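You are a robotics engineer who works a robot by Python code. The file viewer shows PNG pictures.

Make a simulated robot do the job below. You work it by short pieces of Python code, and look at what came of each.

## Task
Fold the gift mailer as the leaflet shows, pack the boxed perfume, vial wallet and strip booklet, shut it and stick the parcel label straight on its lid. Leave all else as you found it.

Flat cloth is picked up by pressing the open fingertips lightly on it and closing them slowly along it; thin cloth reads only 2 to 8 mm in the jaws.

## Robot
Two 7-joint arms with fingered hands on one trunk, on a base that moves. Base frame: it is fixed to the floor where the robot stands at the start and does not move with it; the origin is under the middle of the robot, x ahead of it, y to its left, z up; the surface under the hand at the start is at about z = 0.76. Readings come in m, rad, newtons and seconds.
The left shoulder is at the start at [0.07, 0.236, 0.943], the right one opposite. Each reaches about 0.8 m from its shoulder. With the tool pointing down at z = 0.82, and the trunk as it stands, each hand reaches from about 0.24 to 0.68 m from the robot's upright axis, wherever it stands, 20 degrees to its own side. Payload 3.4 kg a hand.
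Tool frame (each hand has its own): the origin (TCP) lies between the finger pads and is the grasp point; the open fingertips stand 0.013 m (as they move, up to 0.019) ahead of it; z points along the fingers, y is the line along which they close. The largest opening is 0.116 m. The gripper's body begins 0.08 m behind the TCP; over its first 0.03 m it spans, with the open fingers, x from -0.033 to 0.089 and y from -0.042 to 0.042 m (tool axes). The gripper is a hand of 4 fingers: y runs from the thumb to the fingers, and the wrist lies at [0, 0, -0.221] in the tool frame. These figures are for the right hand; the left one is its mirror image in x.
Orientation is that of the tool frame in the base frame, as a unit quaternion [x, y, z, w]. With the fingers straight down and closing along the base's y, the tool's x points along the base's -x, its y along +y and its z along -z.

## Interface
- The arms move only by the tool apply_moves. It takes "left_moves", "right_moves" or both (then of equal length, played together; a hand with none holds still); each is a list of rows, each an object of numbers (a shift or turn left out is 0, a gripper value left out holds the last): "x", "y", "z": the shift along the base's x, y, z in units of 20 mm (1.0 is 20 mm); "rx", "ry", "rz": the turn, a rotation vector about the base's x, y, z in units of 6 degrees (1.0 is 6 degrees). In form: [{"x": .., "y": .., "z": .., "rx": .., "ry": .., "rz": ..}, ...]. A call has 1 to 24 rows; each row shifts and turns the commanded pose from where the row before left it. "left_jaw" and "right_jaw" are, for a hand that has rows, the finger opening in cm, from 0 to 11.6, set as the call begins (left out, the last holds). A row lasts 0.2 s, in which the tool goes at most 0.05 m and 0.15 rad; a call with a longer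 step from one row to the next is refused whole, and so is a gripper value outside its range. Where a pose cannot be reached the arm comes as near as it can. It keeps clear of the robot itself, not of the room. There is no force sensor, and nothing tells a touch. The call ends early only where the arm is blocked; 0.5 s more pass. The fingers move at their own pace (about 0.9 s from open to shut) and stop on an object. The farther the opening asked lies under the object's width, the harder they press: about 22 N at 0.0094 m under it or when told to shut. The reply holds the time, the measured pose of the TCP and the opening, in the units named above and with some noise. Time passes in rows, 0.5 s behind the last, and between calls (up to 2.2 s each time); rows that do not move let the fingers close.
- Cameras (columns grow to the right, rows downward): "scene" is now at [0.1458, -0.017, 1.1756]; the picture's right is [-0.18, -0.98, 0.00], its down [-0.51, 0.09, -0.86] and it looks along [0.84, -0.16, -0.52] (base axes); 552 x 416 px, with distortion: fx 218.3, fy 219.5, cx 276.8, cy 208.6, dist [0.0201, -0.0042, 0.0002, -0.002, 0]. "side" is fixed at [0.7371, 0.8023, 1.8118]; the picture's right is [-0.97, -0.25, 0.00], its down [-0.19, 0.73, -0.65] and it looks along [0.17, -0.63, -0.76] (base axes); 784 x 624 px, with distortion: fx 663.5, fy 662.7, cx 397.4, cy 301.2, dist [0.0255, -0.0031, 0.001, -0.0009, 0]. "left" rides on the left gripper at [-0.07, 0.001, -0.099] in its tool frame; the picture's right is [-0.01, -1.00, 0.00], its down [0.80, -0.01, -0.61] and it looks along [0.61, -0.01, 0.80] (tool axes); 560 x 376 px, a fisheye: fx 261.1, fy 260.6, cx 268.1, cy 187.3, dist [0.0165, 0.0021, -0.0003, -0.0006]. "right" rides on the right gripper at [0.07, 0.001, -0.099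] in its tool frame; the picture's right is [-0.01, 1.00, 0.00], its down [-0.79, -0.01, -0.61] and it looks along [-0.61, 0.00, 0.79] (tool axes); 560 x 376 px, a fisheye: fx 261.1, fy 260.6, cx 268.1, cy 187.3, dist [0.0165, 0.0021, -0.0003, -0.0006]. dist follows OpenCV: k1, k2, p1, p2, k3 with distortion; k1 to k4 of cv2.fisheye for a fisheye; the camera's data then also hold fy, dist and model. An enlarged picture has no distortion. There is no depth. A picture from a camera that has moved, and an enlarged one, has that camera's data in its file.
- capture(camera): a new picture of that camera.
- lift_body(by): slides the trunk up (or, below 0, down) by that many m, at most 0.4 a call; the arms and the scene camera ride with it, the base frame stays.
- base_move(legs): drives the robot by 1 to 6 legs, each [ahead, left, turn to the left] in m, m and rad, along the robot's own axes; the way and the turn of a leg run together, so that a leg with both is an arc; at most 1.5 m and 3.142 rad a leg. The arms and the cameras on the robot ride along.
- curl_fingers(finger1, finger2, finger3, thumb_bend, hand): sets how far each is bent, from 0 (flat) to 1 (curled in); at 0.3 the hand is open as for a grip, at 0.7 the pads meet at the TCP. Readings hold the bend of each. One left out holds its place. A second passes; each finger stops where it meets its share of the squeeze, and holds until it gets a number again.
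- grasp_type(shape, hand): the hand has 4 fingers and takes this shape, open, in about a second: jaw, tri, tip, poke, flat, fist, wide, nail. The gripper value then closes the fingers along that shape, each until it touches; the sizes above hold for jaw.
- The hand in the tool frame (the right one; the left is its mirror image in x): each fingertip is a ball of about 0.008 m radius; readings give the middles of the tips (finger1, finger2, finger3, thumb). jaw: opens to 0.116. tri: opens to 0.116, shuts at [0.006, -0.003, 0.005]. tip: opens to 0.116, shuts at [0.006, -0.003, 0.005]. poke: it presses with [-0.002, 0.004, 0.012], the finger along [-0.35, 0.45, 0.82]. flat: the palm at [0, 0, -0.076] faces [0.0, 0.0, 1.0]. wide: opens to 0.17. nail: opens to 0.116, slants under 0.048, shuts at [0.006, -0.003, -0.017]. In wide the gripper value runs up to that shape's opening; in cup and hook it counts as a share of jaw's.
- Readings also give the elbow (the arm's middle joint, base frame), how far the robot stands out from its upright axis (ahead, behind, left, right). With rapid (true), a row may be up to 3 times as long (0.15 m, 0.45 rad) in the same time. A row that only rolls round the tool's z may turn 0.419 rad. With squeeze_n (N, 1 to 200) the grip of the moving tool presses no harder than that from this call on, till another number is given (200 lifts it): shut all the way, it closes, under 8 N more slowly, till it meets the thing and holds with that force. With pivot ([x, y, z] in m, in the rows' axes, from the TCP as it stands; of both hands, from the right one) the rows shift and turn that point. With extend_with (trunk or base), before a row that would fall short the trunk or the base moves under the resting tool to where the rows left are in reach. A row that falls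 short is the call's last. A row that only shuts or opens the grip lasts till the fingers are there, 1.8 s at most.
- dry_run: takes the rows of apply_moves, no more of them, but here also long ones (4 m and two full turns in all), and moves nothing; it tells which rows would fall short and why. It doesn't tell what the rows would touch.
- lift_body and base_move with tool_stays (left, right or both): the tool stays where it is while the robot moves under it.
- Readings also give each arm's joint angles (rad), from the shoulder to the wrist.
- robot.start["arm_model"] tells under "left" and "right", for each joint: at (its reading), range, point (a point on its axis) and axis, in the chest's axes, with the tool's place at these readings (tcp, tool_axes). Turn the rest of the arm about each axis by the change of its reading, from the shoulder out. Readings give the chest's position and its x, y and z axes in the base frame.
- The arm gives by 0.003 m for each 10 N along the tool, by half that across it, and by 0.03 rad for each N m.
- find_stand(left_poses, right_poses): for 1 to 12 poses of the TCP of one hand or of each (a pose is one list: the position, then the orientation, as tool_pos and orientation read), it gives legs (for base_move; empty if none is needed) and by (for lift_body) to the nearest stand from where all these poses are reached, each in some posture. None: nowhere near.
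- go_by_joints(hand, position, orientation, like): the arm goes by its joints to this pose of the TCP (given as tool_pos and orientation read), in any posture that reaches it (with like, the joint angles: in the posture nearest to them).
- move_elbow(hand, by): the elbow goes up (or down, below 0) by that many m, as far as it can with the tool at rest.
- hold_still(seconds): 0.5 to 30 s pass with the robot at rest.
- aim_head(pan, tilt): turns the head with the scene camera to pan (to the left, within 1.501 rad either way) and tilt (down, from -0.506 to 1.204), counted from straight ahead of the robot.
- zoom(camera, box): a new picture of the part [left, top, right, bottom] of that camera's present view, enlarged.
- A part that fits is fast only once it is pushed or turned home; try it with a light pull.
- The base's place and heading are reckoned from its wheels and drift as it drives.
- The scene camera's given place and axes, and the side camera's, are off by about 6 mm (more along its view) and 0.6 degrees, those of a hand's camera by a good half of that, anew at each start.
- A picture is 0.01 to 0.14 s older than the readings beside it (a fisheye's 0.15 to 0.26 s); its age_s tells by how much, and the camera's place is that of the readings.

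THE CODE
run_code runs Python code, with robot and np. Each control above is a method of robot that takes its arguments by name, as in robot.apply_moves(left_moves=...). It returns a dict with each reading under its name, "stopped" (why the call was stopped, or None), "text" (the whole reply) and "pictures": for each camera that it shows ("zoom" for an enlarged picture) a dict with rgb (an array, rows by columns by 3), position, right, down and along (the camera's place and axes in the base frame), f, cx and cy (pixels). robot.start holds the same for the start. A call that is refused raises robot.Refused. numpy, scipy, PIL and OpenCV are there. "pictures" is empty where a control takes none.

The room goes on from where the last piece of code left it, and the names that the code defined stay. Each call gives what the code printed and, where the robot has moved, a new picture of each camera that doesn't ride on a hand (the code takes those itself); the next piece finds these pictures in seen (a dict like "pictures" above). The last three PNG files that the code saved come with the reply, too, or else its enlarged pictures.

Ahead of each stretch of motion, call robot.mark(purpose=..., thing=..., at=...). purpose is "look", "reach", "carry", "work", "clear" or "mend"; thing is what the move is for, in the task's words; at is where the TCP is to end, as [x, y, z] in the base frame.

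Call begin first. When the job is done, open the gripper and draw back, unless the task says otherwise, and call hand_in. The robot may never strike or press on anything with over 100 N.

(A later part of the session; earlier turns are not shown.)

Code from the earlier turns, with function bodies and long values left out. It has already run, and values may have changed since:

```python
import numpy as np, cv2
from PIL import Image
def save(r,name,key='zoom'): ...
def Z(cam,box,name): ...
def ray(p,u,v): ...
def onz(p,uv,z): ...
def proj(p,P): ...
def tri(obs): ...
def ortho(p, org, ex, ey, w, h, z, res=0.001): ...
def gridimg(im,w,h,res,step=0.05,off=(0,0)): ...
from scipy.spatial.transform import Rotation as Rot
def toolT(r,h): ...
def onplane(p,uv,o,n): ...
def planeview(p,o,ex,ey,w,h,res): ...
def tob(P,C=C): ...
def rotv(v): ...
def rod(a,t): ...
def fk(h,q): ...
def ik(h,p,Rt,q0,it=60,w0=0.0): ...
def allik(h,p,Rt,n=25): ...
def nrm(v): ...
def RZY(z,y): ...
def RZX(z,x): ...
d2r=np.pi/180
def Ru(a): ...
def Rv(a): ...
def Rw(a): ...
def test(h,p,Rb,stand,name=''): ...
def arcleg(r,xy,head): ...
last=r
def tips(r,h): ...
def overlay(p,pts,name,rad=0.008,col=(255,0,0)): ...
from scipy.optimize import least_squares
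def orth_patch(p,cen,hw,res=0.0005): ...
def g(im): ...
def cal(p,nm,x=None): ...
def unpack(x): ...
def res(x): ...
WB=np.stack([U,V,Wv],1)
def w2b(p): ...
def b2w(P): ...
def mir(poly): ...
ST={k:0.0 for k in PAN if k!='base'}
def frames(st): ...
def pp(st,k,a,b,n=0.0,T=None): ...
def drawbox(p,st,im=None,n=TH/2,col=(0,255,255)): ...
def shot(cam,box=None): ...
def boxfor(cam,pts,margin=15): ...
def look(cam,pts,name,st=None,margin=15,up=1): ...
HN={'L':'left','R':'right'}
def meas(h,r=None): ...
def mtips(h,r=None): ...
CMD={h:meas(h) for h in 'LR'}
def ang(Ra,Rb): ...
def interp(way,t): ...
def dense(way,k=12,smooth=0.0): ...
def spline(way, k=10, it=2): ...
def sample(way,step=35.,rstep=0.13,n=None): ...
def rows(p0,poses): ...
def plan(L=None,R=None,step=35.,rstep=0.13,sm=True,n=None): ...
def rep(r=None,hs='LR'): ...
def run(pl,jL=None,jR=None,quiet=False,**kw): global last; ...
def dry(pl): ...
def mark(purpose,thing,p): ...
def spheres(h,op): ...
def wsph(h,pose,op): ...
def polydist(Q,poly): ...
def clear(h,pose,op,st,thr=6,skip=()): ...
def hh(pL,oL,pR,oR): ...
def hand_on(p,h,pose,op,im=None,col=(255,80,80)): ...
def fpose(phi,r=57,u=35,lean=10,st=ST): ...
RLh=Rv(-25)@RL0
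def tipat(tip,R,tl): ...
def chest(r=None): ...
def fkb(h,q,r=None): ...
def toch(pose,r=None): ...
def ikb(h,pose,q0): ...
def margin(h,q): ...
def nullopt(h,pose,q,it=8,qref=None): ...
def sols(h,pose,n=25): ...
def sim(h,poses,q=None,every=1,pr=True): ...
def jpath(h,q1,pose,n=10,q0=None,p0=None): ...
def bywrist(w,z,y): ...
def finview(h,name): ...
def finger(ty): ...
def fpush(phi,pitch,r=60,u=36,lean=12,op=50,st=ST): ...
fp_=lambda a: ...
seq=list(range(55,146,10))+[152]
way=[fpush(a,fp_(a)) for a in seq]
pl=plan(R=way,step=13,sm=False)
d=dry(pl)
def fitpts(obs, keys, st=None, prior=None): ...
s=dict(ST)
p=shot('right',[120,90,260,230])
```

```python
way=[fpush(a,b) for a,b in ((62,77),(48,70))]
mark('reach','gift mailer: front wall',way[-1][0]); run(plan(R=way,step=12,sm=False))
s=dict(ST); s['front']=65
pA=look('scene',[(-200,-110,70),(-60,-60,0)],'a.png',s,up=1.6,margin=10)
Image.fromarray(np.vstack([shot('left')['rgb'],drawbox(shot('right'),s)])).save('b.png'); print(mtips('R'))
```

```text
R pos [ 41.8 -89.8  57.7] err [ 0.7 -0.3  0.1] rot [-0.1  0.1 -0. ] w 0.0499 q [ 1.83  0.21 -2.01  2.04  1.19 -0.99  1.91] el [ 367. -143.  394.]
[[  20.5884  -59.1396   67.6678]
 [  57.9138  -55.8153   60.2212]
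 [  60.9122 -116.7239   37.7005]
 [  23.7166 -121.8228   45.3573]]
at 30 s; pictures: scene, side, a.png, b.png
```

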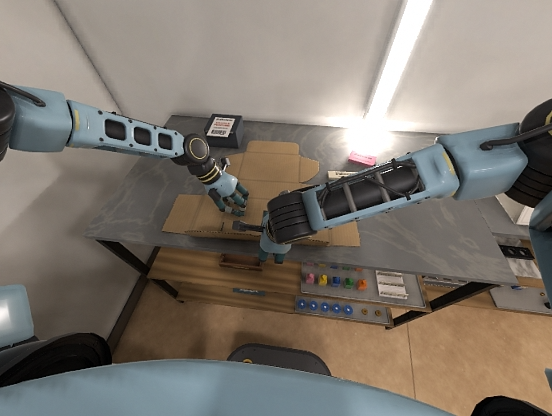

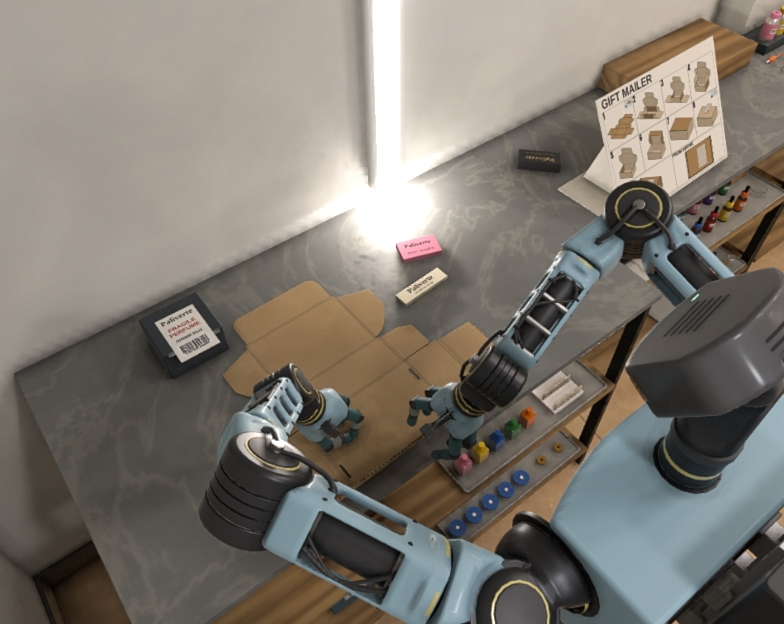

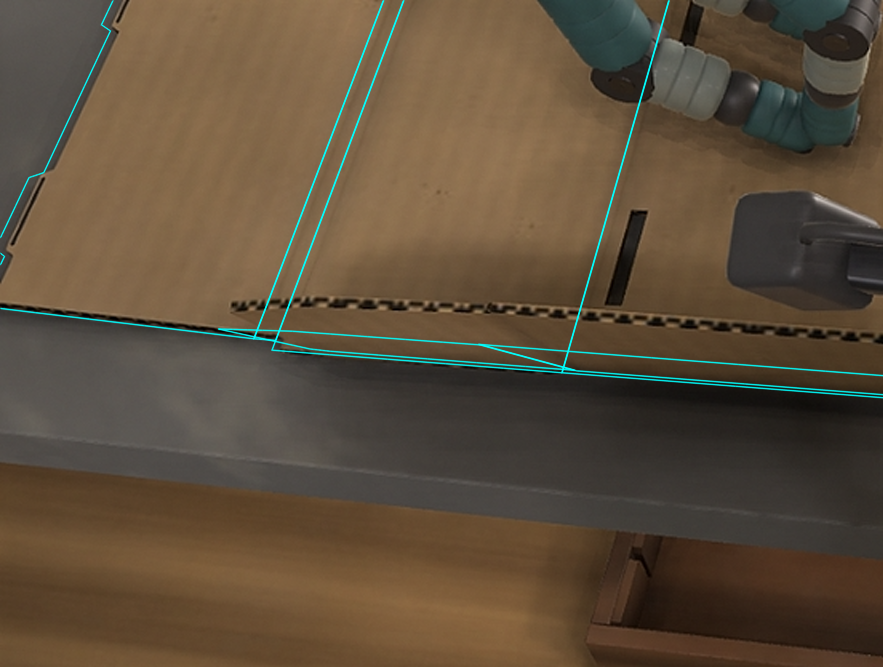

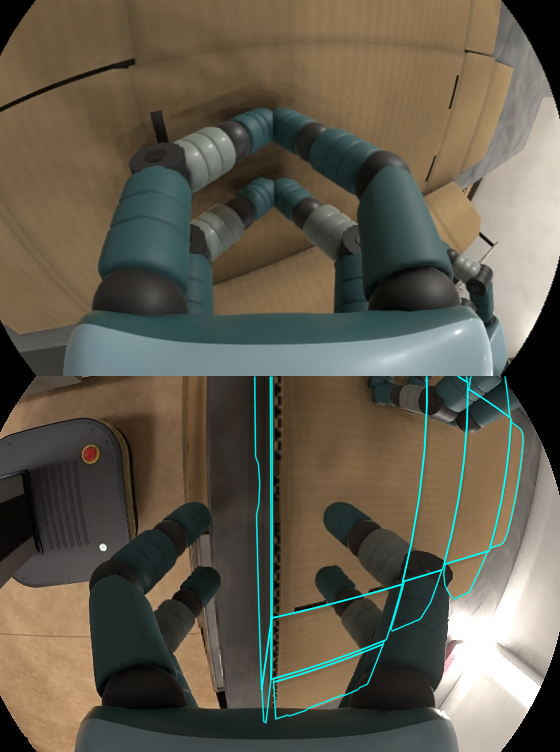

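```python
ST['front']=71.5; ST['u']=1.5; ST['w']=1.5
def earpose(h,st,k,a=158,r=42,lam=10,dpitch=0.0):
    # pinch pose on a back ear; fingers 1,2 on the outer face, camera toward the lid
    s=-1 if h=='L' else 1; Re,t=frames(st)[k]
    z=np.array([-s*np.cos(lam*d2r),-np.sin(lam*d2r),0]); Rt=Re@Rv(s*dpitch)@RZY(z,[0,0,-1])
    return Re@np.array([s*a,75.5+r,0])+t-Rt[:,2]*5,Rt
s=dict(ST); s.update(v=ST['v']-55,w=40,beL=42)
ep=earpose('L',s,'beL'); print(ep[0],ep[1].round(2),RLh.round(2))
wait=(ep[0]+[-75,-5,45],ep[1])
pl=plan(L=[(CMD['L'][0]+[-15,0,45],RLh),(np.array([-170,40,130.]),interp([(0*ep[0],RLh),(0*ep[0],ep[1])],0.6)[1]),wait],R=[CMD['R']],step=35)
print(wait[0],[clear('L',ps,50,ST) for ps in pl['L']])
sim('L',pl['L'],every=3); d=dry(pl)
if 'every row' in d['text']:
    mark('reach','gift mailer: front wall and left back ear',wait[0])
    run({'R':[CMD['R']]},jR=0,squeeze_n=16); print(last['right_fingertips'])
    run({'L':pl['L']},jL=5.0)
    pA=look('scene',[(-290,-160,0),(290,100,0),(-150,300,100)],'a.png',ST,up=1.6)
    Image.fromarray(np.vstack([shot('left')['rgb'],shot('right')['rgb']])).save('b.png')
```

```text
[-152.7687   60.5532   74.5711] [[-0.09 -0.67  0.74]
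 [-0.99 -0.02 -0.15]
 [ 0.12 -0.74 -0.66]] [[ 0.   -0.91  0.42]
 [-1.    0.    0.  ]
 [ 0.   -0.42 -0.91]]
[-227.7687   55.5532  119.5711] [{}, {}, {}, {}, {}, {}, {}]
0 [-1.11  2.48  0.61  1.61  2.52 -0.75  1.84] m 0.04 el [-297. -194.  414.] 
3 [-1.12  2.26  0.75  1.42  2.61 -1.11  1.62] m 0.03 el [-340. -226.  398.] 
5 [-1.15  2.29  0.65  1.14  2.86 -1.35  1.36] m 0.00 el [-337. -221.  392.] FAIL 0.007
6 [-1.15  2.24  0.64  1.11  2.86 -1.38  1.31] m 0.00 el [-346. -230.  388.] FAIL 0.029
dry 7 left hand would fall short: row 6, 7 (row 6: joint 1, 5 at its end (1 is at the shoulder); short by 0.008 m and 0.017 rad; another posture of the arm reaches the last pose; with extend_with the robot looks for a place from which the rows are in reach)
left fingertips at the last pose, as now bent (base frame): [[1.122, 0.34, 0.868], [1.094, 0.366, 0.873], [1.09, 0.361, 0.88], [1.118, 0.335, 0.875]]
right fingertips at the last pose, as now bent (base frame): [[0.865, 0.23, 0.824], [0.846, 0.199, 0.817], [0.796, 0.236, 0.794], [0.815, 0.268, 0.801]]
at 30 s; pictures: scene, side
```

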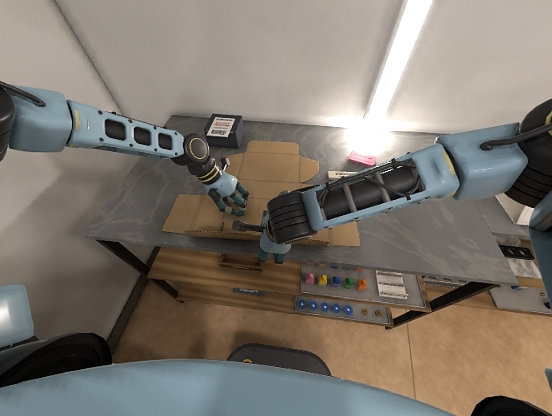

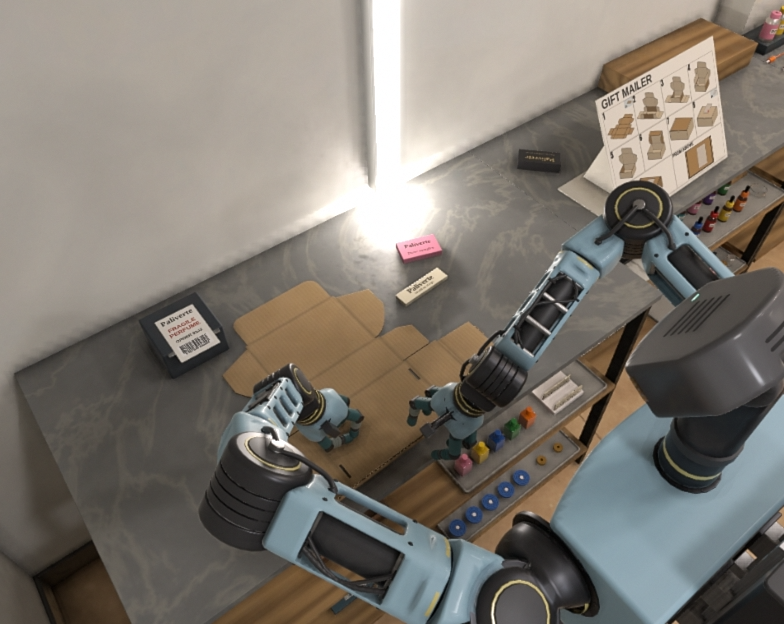

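```python
def hinge_state(st,vb,wb,tilt,u=None,yaw=None):
    # state with the back hinge's middle at (vb,wb) and the base's front raised by tilt degrees
    s=dict(st); s['pitch']=-tilt
    if u is not None: s['u']=u
    if yaw is not None: s['yaw']=yaw
    q=pp(s,'base',0,75.5); s['v']+=vb-q[1]; s['w']+=wb-q[2]; return s
def rpinch(st,rel): 
    Rf,t=frames(st)['front']; return Rf@rel[0]+t,Rf@rel[1]
def relto(st,k,pose):
    Rf,t=frames(st)[k]; return Rf.T@(pose[0]-t),Rf.T@pose[1]
relR=relto(ST,'front',CMD['R']); print(relR)
def foldseq(vb=20,lam=12,r=45,eend=-15,tend=25,N=12,wb0=30):
    out=[]
    for x in np.linspace(0,1,N+1):
        s=dict(ST); s['back']=138*x; s['beL']=np.interp(x,[0,0.55,1],[40,5,eend]); s['front']=np.interp(x,[0,0.6,1],[66,66,57])
        s=hinge_state(s,vb,np.interp(x,[0,0.6,1],[wb0,15,12]),np.interp(x,[0,1],[12,tend]))
        out.append((s,earpose('L',s,'beL',r=r,lam=lam),rpinch(s,relR)))
    return out
fs=foldseq()
for s,pl_,pr_ in fs: print(round(s['back']),pl_[0].round(0),clear('L',pl_,3,s,skip=('beL',)),pr_[0].round(0),clear('R',pr_,3,s,skip=('front',)))
oL=sols('L',fs[0][1],40)
for q in oL:
    print('seq'); sim('L',[a[1] for a in fs],q,every=4)
sim('R',[a[2] for a in fs],every=4)
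```

```text
(array([  36.34  , -132.9548,    0.4055]), array([[-0.9781, -0.    , -0.2079],
       [-0.2078, -0.0262,  0.9778],
       [-0.0054,  0.9997,  0.0256]]))
0 [-154.   66.   51.] {} [  41. -138.  118.] {}
12 [-157.   61.   55.] {} [  41. -136.  119.] {}
23 [-159.   56.   57.] {} [  41. -134.  119.] {}
34 [-161.   51.   58.] {} [  41. -133.  120.] {}
46 [-162.   47.   58.] {} [  41. -131.  121.] {}
57 [-163.   42.   58.] {} [  41. -129.  122.] {}
69 [-164.   38.   57.] {} [  40. -127.  123.] {}
80 [-164.   34.   57.] {} [  40. -125.  123.] {}
92 [-164.   29.   58.] {} [  40. -124.  125.] {}
104 [-164.   24.   59.] {} [  40. -124.  127.] {}
115 [-163.   19.   60.] {} [  40. -124.  129.] {}
126 [-163.   14.   60.] {'outL': (5.9, 'fing'), 'spL': (3.7, 'fing'), 'inL': (3.4, 'fing')} [  40. -123.  131.] {}
138 [-162.    8.   59.] {'outL': (3.1, 'fing'), 'spL': (0.9, 'fing'), 'inL': (0.2, 'fing')} [  40. -123.  133.] {}
0 [ 1.92  0.27 -1.85  2.14  1.47 -1.09  1.85] m 0.37 el [ 377. -152.  421.] 
4 [ 1.83  0.3  -1.78  2.07  1.54 -1.16  1.73] m 0.44 el [ 385. -147.  399.] 
8 [ 1.78  0.32 -1.72  2.02  1.58 -1.21  1.66] m 0.50 el [ 389. -145.  386.] 
12 [ 1.78  0.32 -1.7   2.05  1.52 -1.24  1.7 ] m 0.46 el [ 390. -145.  386.]
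at 30 s; pictures: none, as the robot has not moved
```

```python
def foldseq(vb=-10,lam=12,r=45,eend=-15,tend=25,N=12,wb0=30,yaw=10,u=10):
    out=[]
    for x in np.linspace(0,1,N+1):
        s=dict(ST); s['back']=138*x; s['beL']=np.interp(x,[0,0.55,1],[40,5,eend]); s['front']=np.interp(x,[0,0.6,1],[66,66,57])
        s=hinge_state(s,vb,np.interp(x,[0,0.6,1],[wb0,15,12]),np.interp(x,[0,1],[12,tend]),u=u,yaw=yaw)
        out.append((s,earpose('L',s,'beL',r=r,lam=lam),rpinch(s,relR)))
    return out
fs=foldseq()
print(fs[0][1][0],fs[0][2][0])
oL=sols('L',fs[0][1],40)
for q in oL:
    print('seq'); sim('L',[a[1] for a in fs],q,every=4)
sim('R',[a[2] for a in fs],every=4)
```

```text
[-160.8265   14.5706   51.4818] [  60.6173 -160.5195  117.6782]
   [ 1.15  0.93 -1.4   1.05 -0.75  1.52 -1.44] m 0.49 el [-344. -234.  263.]
   [ 0.95  0.88 -1.04  1.05  2.17 -1.6   1.77] m 0.40 el [-337. -241.  235.]
   [ 0.88  0.85 -0.88  1.05 -1.07  1.65 -1.34] m 0.36 el [-332. -243.  223.]
   [ 1.37  0.92 -1.8   1.05 -0.51  1.44 -1.54] m 0.56 el [-343. -224.  292.]
   [ 1.64 -0.01  2.32  1.05 -1.66 -1.87  0.83] m 0.14 el [-158. -132.  334.]
   [ 1.66  0.01  2.37  1.05  1.43  1.84 -2.31] m 0.17 el [-163. -133.  339.]
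seq
0 [ 1.15  0.93 -1.4   1.05 -0.75  1.52 -1.44] m 0.49 el [-344. -234.  263.] 
4 [ 0.78  1.23 -1.17  1.42 -0.46  1.14 -2.31] m 0.69 el [-391. -316.  260.] 
8 [ 0.24  0.95 -0.37  1.32 -0.75  1.43 -2.99] m 0.01 el [-358. -340.  178.] 
10 [ 0.24  0.29  0.45  1.42 -1.59  2.01 -3.  ] m 0.00 el [-232. -319.   90.] FAIL 0.019
11 [ 0.21  0.3   0.43  1.55 -1.59  2.01 -3.  ] m 0.00 el [-233. -327.   88.] FAIL 0.046
12 [ 0.18  0.29  0.43  1.69 -1.62  2.01 -3.  ] m 0.00 el [-232. -335.   85.] FAIL 0.079
seq
0 [ 0.95  0.88 -1.03  1.05  2.17 -1.61  1.77] m 0.40 el [-337. -241.  235.] 
4 [ 0.43  1.13 -0.67  1.42  2.44 -1.22  0.97] m 0.43 el [-382. -330.  224.] 
8 [ 0.24  0.95 -0.36  1.32  2.39 -1.43  0.15] m 0.47 el [-358. -340.  178.] 
12 [ 0.17  0.9  -0.22  1.42  2.2  -1.52 -0.48] m 0.49 el [-353. -348.  168.] 
seq
0 [ 0.89  0.86 -0.9   1.05 -1.05  1.64 -1.34] m 0.36 el [-333. -243.  225.] 
4 [ 0.41  1.11 -0.63  1.42 -0.73  1.23 -2.16] m 0.77 el [-380. -331.  220.] 
8 [ 0.24  0.95 -0.37  1.32 -0.75  1.43 -2.99] m 0.01 el [-358. -340.  178.] 
10 [ 0.24  0.29  0.45  1.42 -1.59  2.01 -3.  ] m 0.00 el [-232. -319.   90.] FAIL 0.019
11 [ 0.21  0.3   0.43  1.55 -1.59  2.01 -3.  ] m 0.00 el [-233. -327.   88.] FAIL 0.046
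12 [ 0.18  0.29  0.43  1.69 -1.62  2.01 -3.  ] m 0.00 el [-232. -335.   85.] FAIL 0.079
seq
0 [ 1.36  0.93 -1.78  1.05 -0.53  1.45 -1.54] m 0.56 el [-343. -225.  290.] 
4 [ 1.04  1.25 -1.51  1.42 -0.33  1.11 -2.39] m 0.61 el [-392. -307.  279.] 
8 [ 0.24  0.95 -0.37  1.32 -0.75  1.43 -2.99] m 0.01 el [-358. -340.  178.] 
10 [ 0.24  0.29  0.45  1.42 -1.59  2.01 -3.  ] m 0.00 el [-232. -319.   90.] FAIL 0.019
11 [ 0.21  0.3   0.43  1.55 -1.59  2.01 -3.  ] m 0.00 el [-233. -327.   88.] FAIL 0.046
12 [ 0.18  0.29  0.43  1.69 -1.62  2.01 -3.  ] m 0.00 el [-232. -335.   85.] FAIL 0.079
seq
0 [ 1.64 -0.02  2.32  1.05 -1.66 -1.87  0.83] m 0.14 el [-158. -132.  334.] 
4 [ 1.74  0.07  2.46  1.42 -1.52 -1.84 -0.13] m 0.10 el [-178. -135.  358.] 
8 [ 1.65  0.18  2.55  1.32 -1.55 -1.97 -0.94] m 0.02 el [-205. -139.  332.] 
12 [ 1.72  0.12  2.52  1.42 -1.67 -1.91 -1.75] m 0.05 el [-191. -137.  353.] 
seq
0 [ 1.66  0.01  2.37  1.05  1.43  1.84 -2.31] m 0.17 el [-163. -133.  339.] 
3 [ 1.82  0.14  2.57  1.37  1.44  1.7  -3.  ] m 0.00 el [-194. -140.  378.] FAIL 0.006
4 [ 1.71  0.18  2.57  1.18  1.48  1.81 -3.  ] m 0.00 el [-206. -140.  349.] FAIL 0.039
5 [ 1.44  0.23  2.46  0.79  1.75  2.01 -3.  ] m 0.00 el [-222. -150.  279.] FAIL 0.065
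6 [ 1.04  0.47  2.57  0.03  1.99  2.01 -3.  ] m 0.00 el [-278. -215.  193.] FAIL 0.065
7 [ 1.05  0.46  2.57  0.03  2.    2.01 -3.  ] m 0.00 el [-276. -211.  196.] FAIL 0.076
8 [ 1.08  0.45  2.57  0.03  1.99  2.01 -3.  ] m 0.00 el [-274. -207.  201.] FAIL 0.102
9 [ 1.11  0.44  2.57  0.03  1.97  2.01 -3.  ] m 0.00 el [-272. -201.  206.] FAIL 0.133
10 [ 1.15  0.43  2.57  0.03  1.93  2.01 -3.  ] m 0.00 el [-269. -195.  213.] FAIL 0.166
11 [ 1.19  0.41  2.57  0.03  1.88  2.01 -3.  ] m 0.00 el [-264. -188.  221.] FAIL 0.200
12 [ 1.24  0.38  2.57  0.03  1.8   2.01 -3.  ] m 0.00 el [-258. -180.  231.] FAIL 0.234
0 [ 1.95  0.36 -1.87  2.26  1.47 -1.05  1.74] m 0.25 el [ 401. -159.  425.] 
4 [ 1.86  0.38 -1.79  2.19  1.55 -1.12  1.62] m 0.33 el [ 407. -154.  403.] 
8 [ 1.79  0.39 -1.73  2.13  1.6  -1.18  1.55] m 0.39 el [ 409. -151.  389.] 
12 [ 1.79  0.4  -1.7   2.17  1.54 -1.21  1.59] m 0.35 el [ 412. -152.  388.]
at 30 s; pictures: none, as the robot has not moved
```

```python
up=(np.array([-135,5,150.]),Rv(-8)@RLh)
Qu=sim('L',plan(L=[up])['L'],every=10)
wait=(fs[0][1][0]+[-60,-30,110],fs[0][1][1])
qW,e=ikb('L',wait,[1.45,0.9,-1.8,1.05,2.6,-1.45,1.6]); print(qW,e,fkb('L',qW)[2][3])
for p_,R_ in jpath('L',qW,wait,q0=Qu[-1],p0=up): print(p_.round(0),R_[:,2].round(2),R_[:,1].round(2))
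dry(plan(L=[up]))
```

```text
0 [-1.12  2.44  0.62  1.62  2.53 -0.74  1.81] m 0.03 el [-305. -198.  410.] 
4 [-0.88  2.14  0.67  1.69  2.49 -1.06  1.79] m 0.27 el [-363. -267.  420.] 
[ 1.6223  1.1649 -1.801   1.215   2.5913 -1.6384  1.741 ] 1.244595444534123e-05 [-381.9554 -272.1395  335.2735]
[-215.    7.  169.] [ 0.52  0.09 -0.85] [-0.84 -0.14 -0.53]
[-278.   -6.  179.] [ 0.53  0.16 -0.83] [-0.79 -0.26 -0.56]
[-318.  -23.  178.] [ 0.58  0.21 -0.79] [-0.71 -0.35 -0.61]
[-336.  -38.  167.] [ 0.64  0.23 -0.73] [-0.62 -0.4  -0.68]
[-333.  -46.  152.] [ 0.72  0.22 -0.66] [-0.54 -0.42 -0.73]
[-314.  -45.  139.] [ 0.79  0.18 -0.58] [-0.48 -0.42 -0.77]
[-286.  -39.  133.] [ 0.84  0.1  -0.53] [-0.45 -0.4  -0.8 ]
[-257.  -31.  134.] [ 0.87 -0.   -0.5 ] [-0.47 -0.37 -0.8 ]
[-233.  -23.  144.] [ 0.85 -0.11 -0.52] [-0.52 -0.32 -0.79]
[-221.  -15.  161.] [ 0.8  -0.2  -0.57] [-0.61 -0.27 -0.75]
dry 5 every row is in reach
left fingertips at the last pose, as now bent (base frame): [[1.027, 0.301, 0.901], [0.997, 0.324, 0.901], [0.992, 0.318, 0.906], [1.022, 0.295, 0.906]]
at 30 s; pictures: scene, side
```

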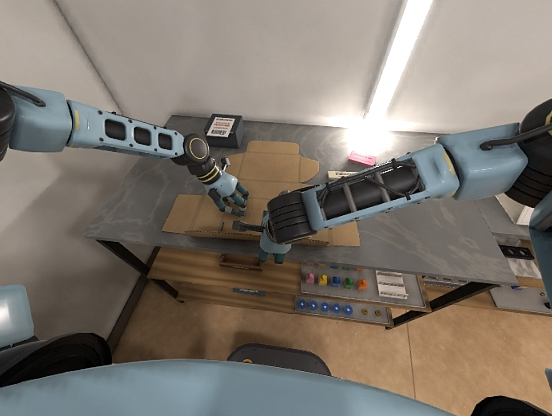

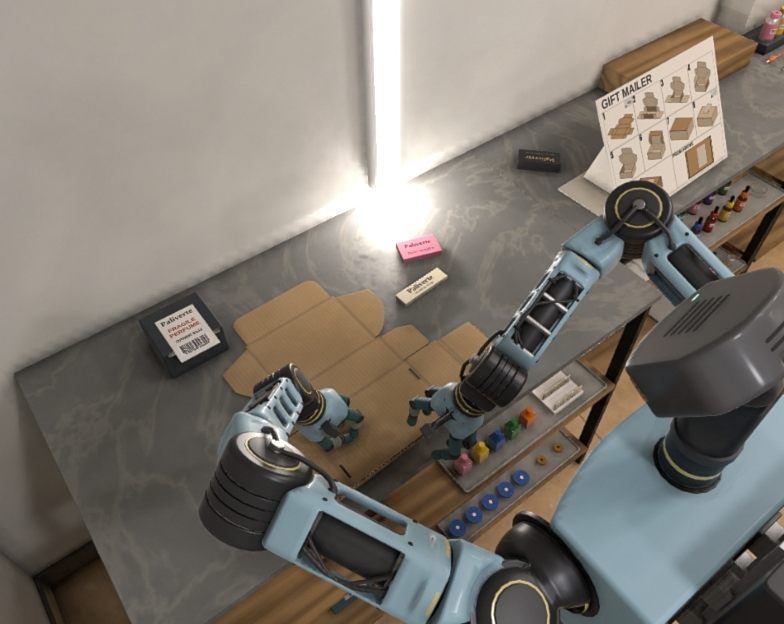

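```python
def goj(h,pose,like):
    global last
    last=robot.go_by_joints(hand=HN[h],position=[float(a) for a in w2b(pose[0])],orientation=[float(a) for a in Rot.from_matrix(WB@pose[1]).as_quat()],like=[float(a) for a in like])
    CMD[h]=(np.array(pose[0],float),pose[1]); rep(hs=h)
wait=(np.array([-275,5,140.]),fs[0][1][1])
qW,e=ikb('L',wait,qW); print(qW,e,fkb('L',qW)[2][3])
mark('reach','gift mailer: front wall',CMD['R'][0])
run({'R':[CMD['R']]},jR=0,squeeze_n=16); print(last['right_fingertips'])
mark('reach','gift mailer: left back ear',wait[0])
run(plan(L=[up]),jL=5.0)
goj('L',wait,qW); rep(hs='R')
pA=look('scene',[(-290,-160,0),(290,100,0),(-150,300,100)],'a.png',ST,up=1.6)
Image.fromarray(np.vstack([shot('left')['rgb'],shot('right')['rgb']])).save('b.png')
```

```text
[ 1.5406  1.0005 -1.8176  0.7867  2.6089 -1.823   1.5416] 3.0865185485211083e-05 [-356.756  -235.2842  322.7646]
R pos [ 41.8 -89.8  57.4] err [ 0.8 -0.2 -0.2] rot [0. 0. 0.] w 0.0 q [ 1.83  0.21 -2.02  2.04  1.19 -0.99  1.91] el [ 367. -143.  394.]
[[0.0187, 0.0086, 0.0049], [-0.0189, 0.0089, 0.0048], [-0.019, -0.0055, 0.0045], [0.0196, -0.0046, 0.005]]
L pos [-134.5    4.1  149.6] err [ 0.5 -0.9 -0.4] rot [-0.2 -0.   0.1] w 0.0498 q [-0.86  2.13  0.65  1.71  2.49 -1.04  1.8 ] el [-367. -270.  427.]
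L pos [-275.4    4.4  140.5] err [-0.4 -0.6  0.5] rot [-0.1 -0.1 -0. ] w 0.0498 q [ 1.46  1.02 -1.66  0.82  2.52 -1.83  1.58] el [-362. -239.  318.]
R pos [ 41.4 -89.4  57.2] err [ 0.4  0.1 -0.4] rot [-0.  -0.1 -0.1] w 0.0 q [ 1.83  0.21 -2.02  2.04  1.18 -0.99  1.92] el [ 364. -140.  395.]
at 37 s; pictures: scene, side, a.png, b.png
```

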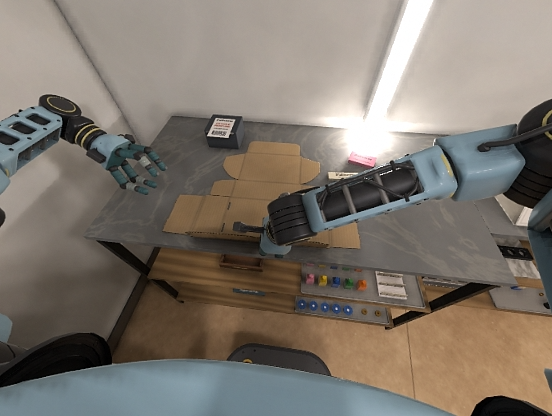

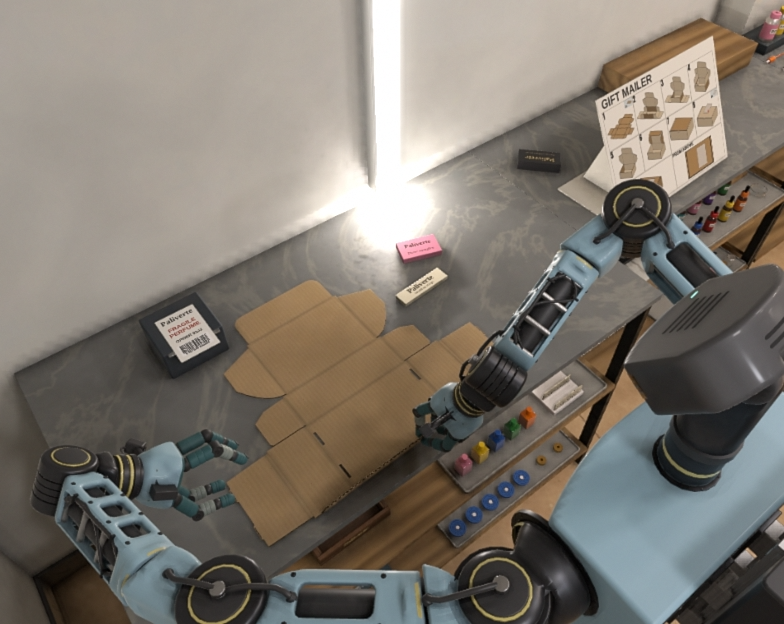

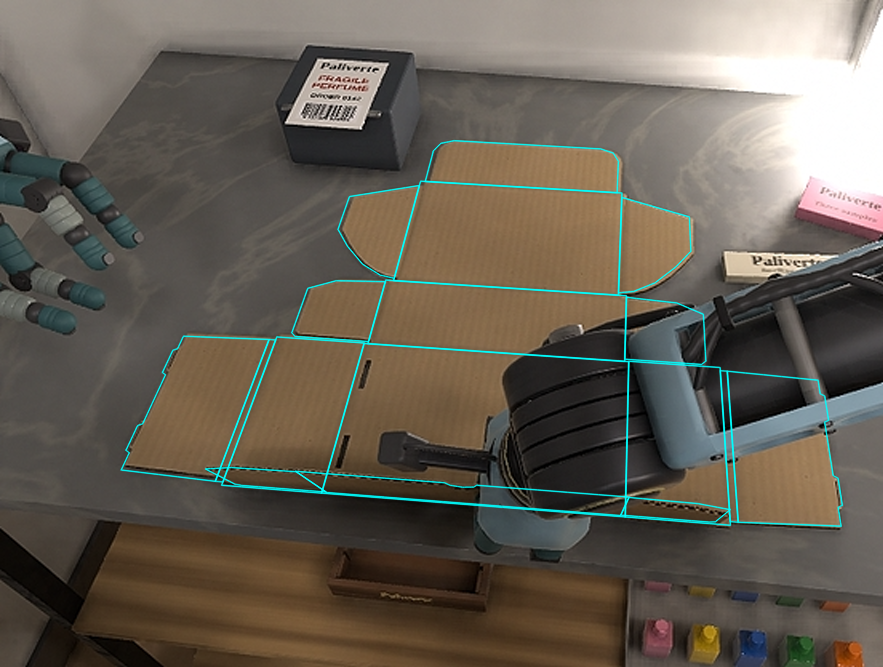

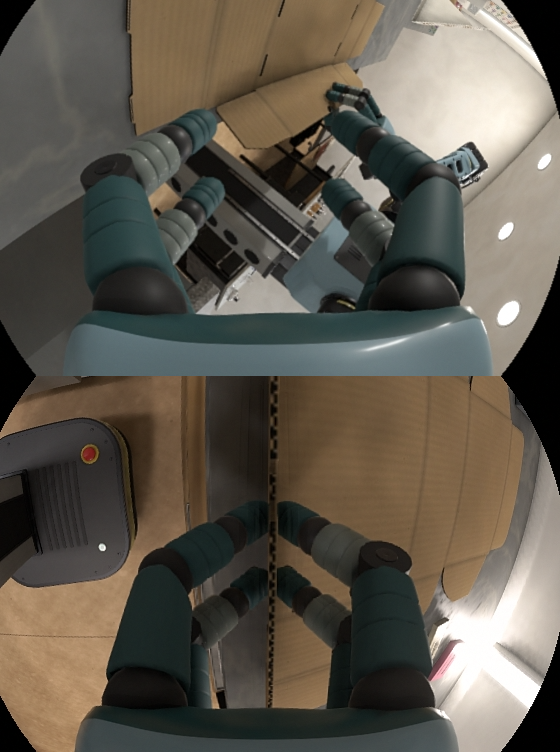

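```python
ST['v']=2.0; ST['yaw']=1.8; ST['u']=2.0; ST['front']=70.5
relR=relto(ST,'front',meas('R')); print(relR)
s1=dict(ST); s1['front']=58; s1=hinge_state(s1,-10,38,12,u=10,yaw=10)
s05=dict(ST); s05['front']=64; s05=hinge_state(s05,55,25,6,u=4,yaw=4)
way=[rpinch(s05,relR),rpinch(s1,relR)]; print(way[-1][0])
pl=plan(R=way,step=15); d=dry(pl)
if 'every row' in d['text']:
    mark('work','gift mailer: lift it by the front wall',way[-1][0]); run(pl)
    pA=look('scene',[(-290,-200,70),(290,100,0),(-150,300,100)],'a.png',s1,up=1.6)
    pB=look('side',[(-290,-200,70),(290,100,0),(-150,300,0),(150,300,0)],'c.png',s1)
    pL_=shot('left',[100,0,460,250]); Image.fromarray(drawbox(pL_,s1)).save('b.png')
```

```text
(array([  36.5576, -132.3075,    1.9498]), array([[-0.9782, -0.0026, -0.2075],
       [-0.2075, -0.0082,  0.9782],
       [-0.0043,  1.    ,  0.0074]]))
[  61.8818 -166.438   123.4432]
dry 8 every row is in reach
right fingertips at the last pose, as now bent (base frame): [[0.771, 0.278, 0.882], [0.756, 0.244, 0.875], [0.745, 0.25, 0.871], [0.762, 0.283, 0.877]]
R pos [  61.9 -166.   123.5] err [0.1 0.4 0.1] rot [0.1 0.  0. ] w 0.0 q [ 1.99  0.33 -1.88  2.37  1.29 -1.07  1.92] el [ 395. -160.  439.]
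at 39 s; pictures: scene, side, a.png, c.png, b.png
```

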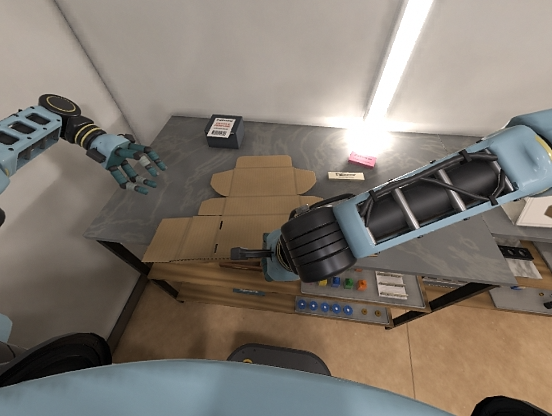

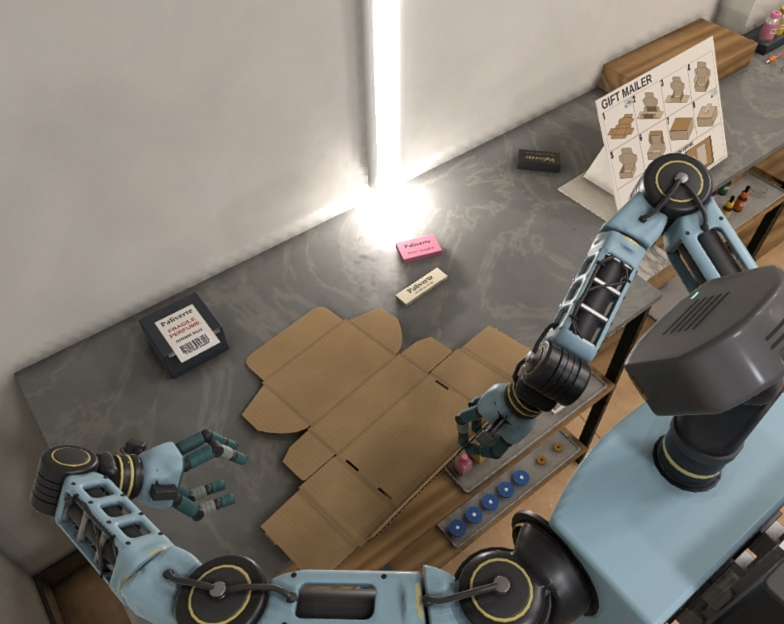

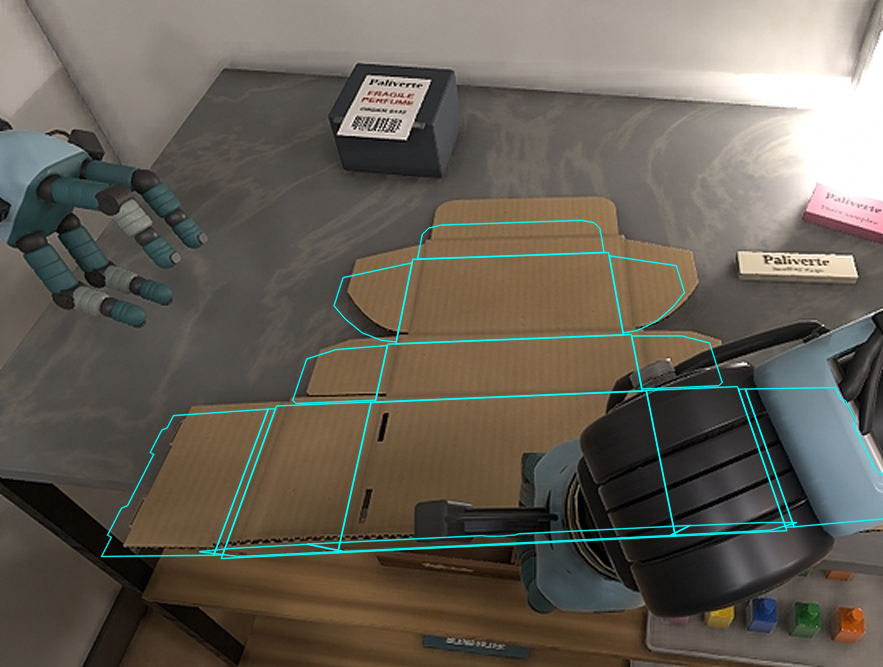

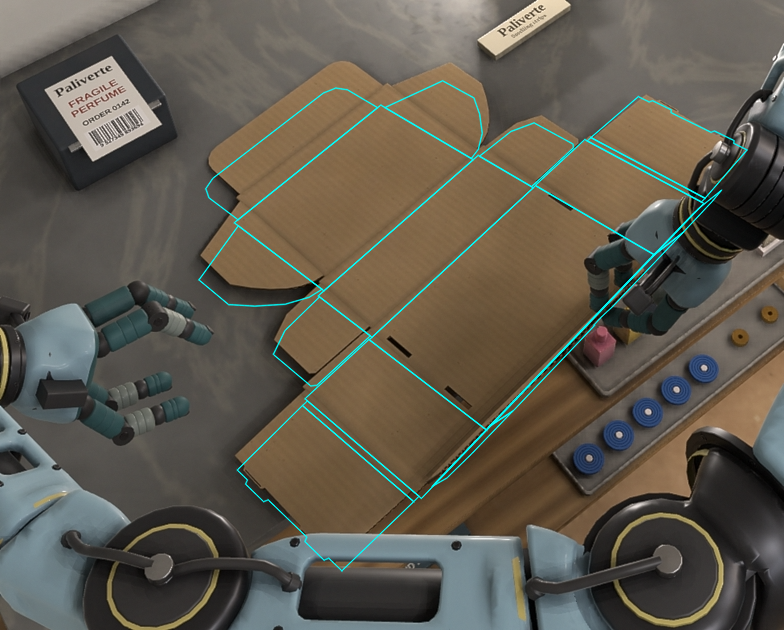

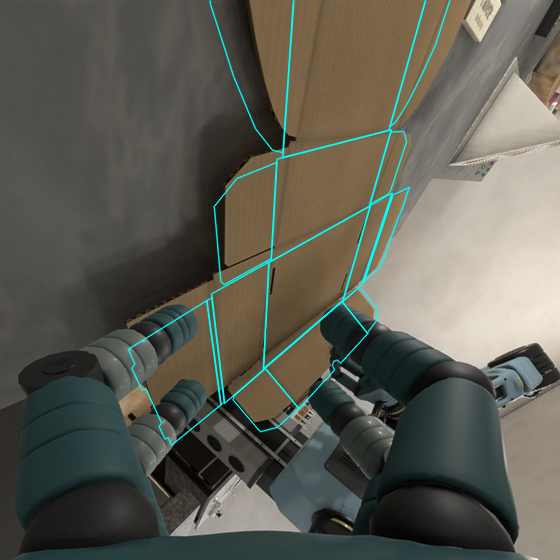

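```python
n_=1.5
obs=[(pA,(308,395),'beL',-183,79,n_),(pA,(316,357),'beL',-184,137,n_),(pA,(345,341),'beL',-160,149,n_),(pA,(192,407),'inL',-279,69.5,n_),(pA,(357,260),'wL',-175,269,n_),(pA,(347,292),'wL',-175,219,n_),(pA,(696,251),'wR',175,269,n_),
(pA,(427,236),'lid',-106,300,n_),(pA,(622,235),'lid',106,300,n_),(pA,(383,427),'base',-110.5,40.5,n_),(pA,(366,505),'base',-110.5,-38.5,n_),
(pB,(311,376),'beL',-183,79,n_),(pB,(275,342),'beL',-184,137,n_),(pB,(279,313),'beL',-160,149,n_),(pB,(201,258),'wL',-175,269,n_),(pB,(231,285),'wL',-175,219,n_),(pB,(452,63),'wR',175,269,n_),(pB,(388,84),'lid',106,300,n_),(pB,(240,196),'lid',-106,300,n_),(pB,(399,346),'base',-110.5,40.5,n_),(pB,(458,396),'base',-110.5,-38.5,n_),(pB,(235,456),'inL',-279,69.5,n_)]
s2=fitpts(obs,['u','v','w','yaw','pitch','roll','back','lid','outL'],s1)
print([ (k,pp(s2,k,a,b).round(1)) for k,a,b in (('beL',-184,81),('beL',-184,137),('tuck',-81,372),('tuck',81,372),('inL',-279,69))])
for f in (55,60,65): s2['front']=f; print(f,relto(s2,'front',meas('R'))[0].round(1),(ang(relR[1],relto(s2,'front',meas('R'))[1])/d2r).round(1))
s2['front']=61
Image.fromarray(drawbox(pA,s2)).save('a.png'); Image.fromarray(drawbox(pL_,s2)).save('b.png')
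```

```text
{'u': 13.9, 'v': -79.0, 'w': 48.0, 'yaw': 7.6, 'pitch': -10.5, 'roll': -1.2, 'back': 1.7, 'lid': 3.8, 'outL': -0.3} res [-1.9  0.8  3.9 -6.   3.7  0.2 -0.9  0.1 -0.8 -0.6  0.2 -0.4 -3.5  0.6 -1.1  3.6  2.4 -0.2 -0.8 -0.2 -2.  -0.2  1.7  0.1 -1.  -1.3  6.8  3.7 -0.4 -2.4 -0.8
 -0.4 -0.6 -1.   0.1 -1.2 -3.   1.3 -0.   1.1 -0.5  0.9 -0.   0.6]
[('beL', array([-178.9,  -25. ,   31.3])), ('beL', array([-186.3,   29.8,   22.7])), ('tuck', array([-115.7,  275.7,    3.2])), ('tuck', array([ 44.8, 297.7,   6.4])), ('inL', array([-271.4,  -49.9,   30.5]))]
55 [  37.2 -137.3    7.8] [-4.4 -1.6  1.9]
60 [  37.2 -137.8    2.4] [ 0.6 -1.7  1.8]
65 [  37.2 -137.8   -3. ] [ 5.6 -1.8  1.8]
at 39 s; pictures: a.png, b.png
```

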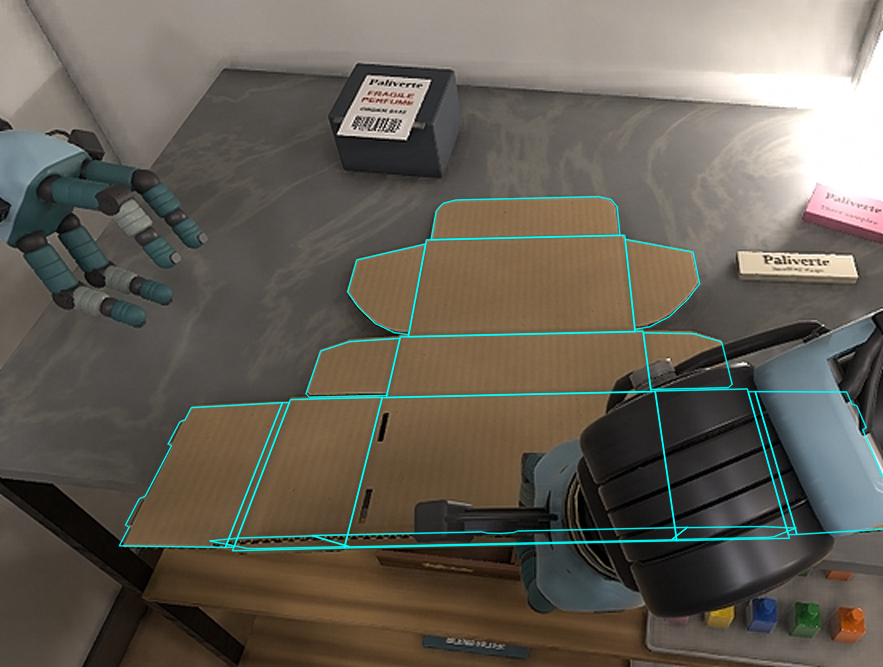

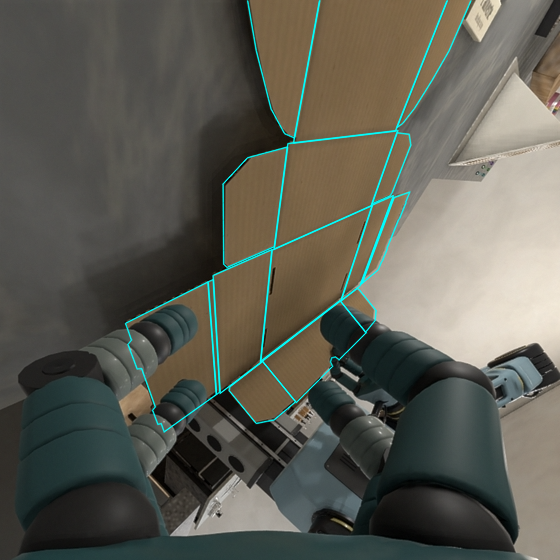

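```python
def tipview(cam,h,name,margin=12):
    t=mtips(h); p=shot(cam,boxfor(cam,t,margin)); overlay(p,w2b(t),name); print(cam,h,proj(p,w2b(t)).round(0).tolist()); return p
t1=tipview('scene','L','a.png'); t2=tipview('side','L','b.png',20)
p=shot('right',[180,60,380,260]); Image.fromarray(drawbox(p,s2)).save('c.png')
```

```text
scene L [[274.0, 250.0], [203.0, 311.0], [284.0, 157.0], [353.0, 103.0]]
side L [[316.0, 395.0], [385.0, 494.0], [469.0, 222.0], [398.0, 134.0]]
at 39 s; pictures: a.png, b.png, c.png
```

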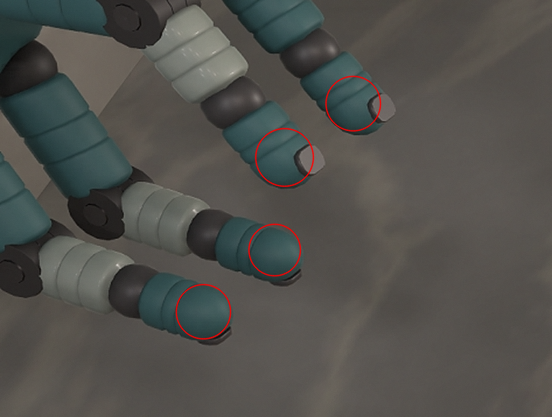

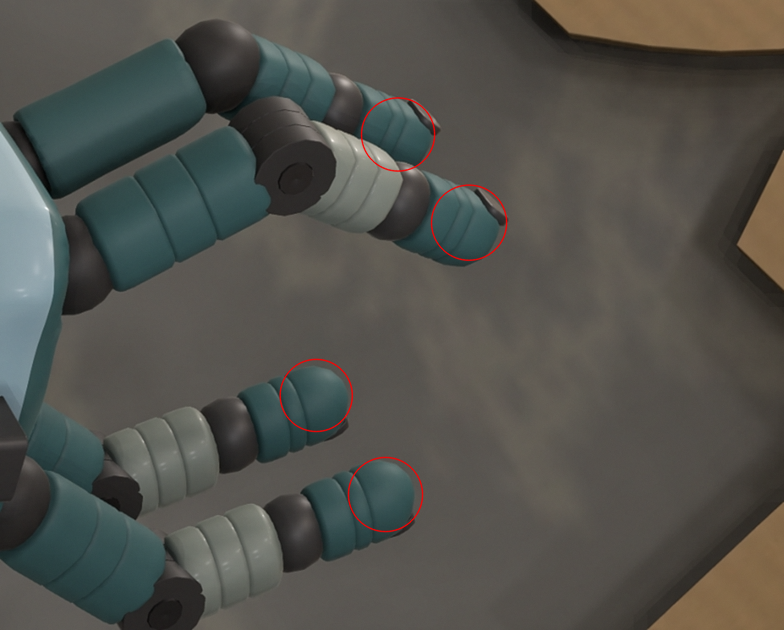

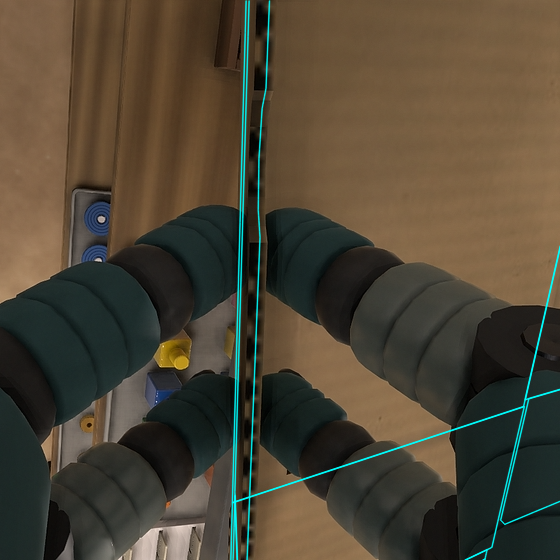

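```python
s2['w']+=1.5
relR=relto(s2,'front',meas('R')); relRc=relto(s2,'front',CMD['R'])
hb=pp(s2,'base',0,75.5)
s3=dict(s2); s3['front']=59; s3=hinge_state(s3,hb[1]+2,hb[2]+12,12.8,u=s2['u']-4)
Rt3=rpinch(s3,relRc); print(Rt3[0],CMD['R'][0],pp(s3,'tuck',0,372))
se=dict(s3); se['beL']=24
eL=earpose('L',se,'beL',a=156,r=43,lam=12); print(eL[0],clear('L',eL,70,s3,thr=20))
preL=(eL[0]+[-50,0,8],eL[1])
pl=plan(L=[(preL[0]+[-15,0,25],eL[1]),preL,eL],R=[Rt3],step=18)
print([clear('L',ps,70,s3,thr=8) for ps in pl['L']]); sim('L',pl['L'],every=3); d=dry(pl)
if 'every row' in d['text']:
    mark('reach','gift mailer: left back ear',eL[0]); run(pl,jL=7.0)
    pA=look('scene',[(-290,-100,70),(0,100,0),(-250,100,100)],'a.png',s3,up=1.6)
    pB=look('side',[(-290,-100,70),(0,100,0),(-250,150,100)],'c.png',s3)
    pL_=shot('left',[100,0,460,300]); Image.fromarray(drawbox(pL_,s3)).save('b.png')
```

```text
[  57.7741 -162.8588  141.5367] [  61.8818 -166.438   123.4432] [-39.1878 287.2289   6.4113]
[-161.7742   21.6045   56.5986] {'beL': (7.9, 'fing'), 'table': (3.0, 'tip')}
[{}, {}, {}, {}, {}, {}, {}, {'table': (5.6, 'tip')}, {'beL': (7.9, 'fing'), 'table': (3.0, 'tip')}]
0 [ 1.38  0.98 -1.59  0.76  2.55 -1.83  1.54] m 0.18 el [-354. -233.  303.] 
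3 [ 1.15  0.84 -1.35  0.58  2.57 -1.86  1.43] m 0.15 el [-327. -217.  261.] 
6 [ 1.02  0.79 -1.18  0.63  2.48 -1.78  1.43] m 0.22 el [-318. -220.  236.] 
8 [ 0.94  0.8  -1.09  0.79  2.44 -1.68  1.5 ] m 0.33 el [-322. -230.  226.] 
dry 9 every row is in reach
left fingertips at the last pose, as now bent (base frame): [[1.053, 0.32, 0.776], [1.026, 0.345, 0.786], [1.023, 0.317, 0.846], [1.05, 0.292, 0.836]]
right fingertips at the last pose, as now bent (base frame): [[0.777, 0.279, 0.901], [0.761, 0.245, 0.893], [0.75, 0.251, 0.888], [0.767, 0.284, 0.895]]
L pos [-160.6   23.1   56.1] err [ 1.2  1.5 -0.5] rot [-0.2  0.3 -0.1] w 0.0693 q [ 1.04  0.84 -1.31  0.81  2.59 -1.64  1.47] el [-325. -228.  241.]
R pos [  57.8 -161.8  141.5] err [ 0.   1.1 -0. ] rot [0.3 0.1 0. ] w 0.0 q [ 2.01  0.34 -1.83  2.35  1.38 -1.09  1.86] el [ 398. -166.  445.]
at 42 s; pictures: scene, side, a.png, c.png, b.png
```

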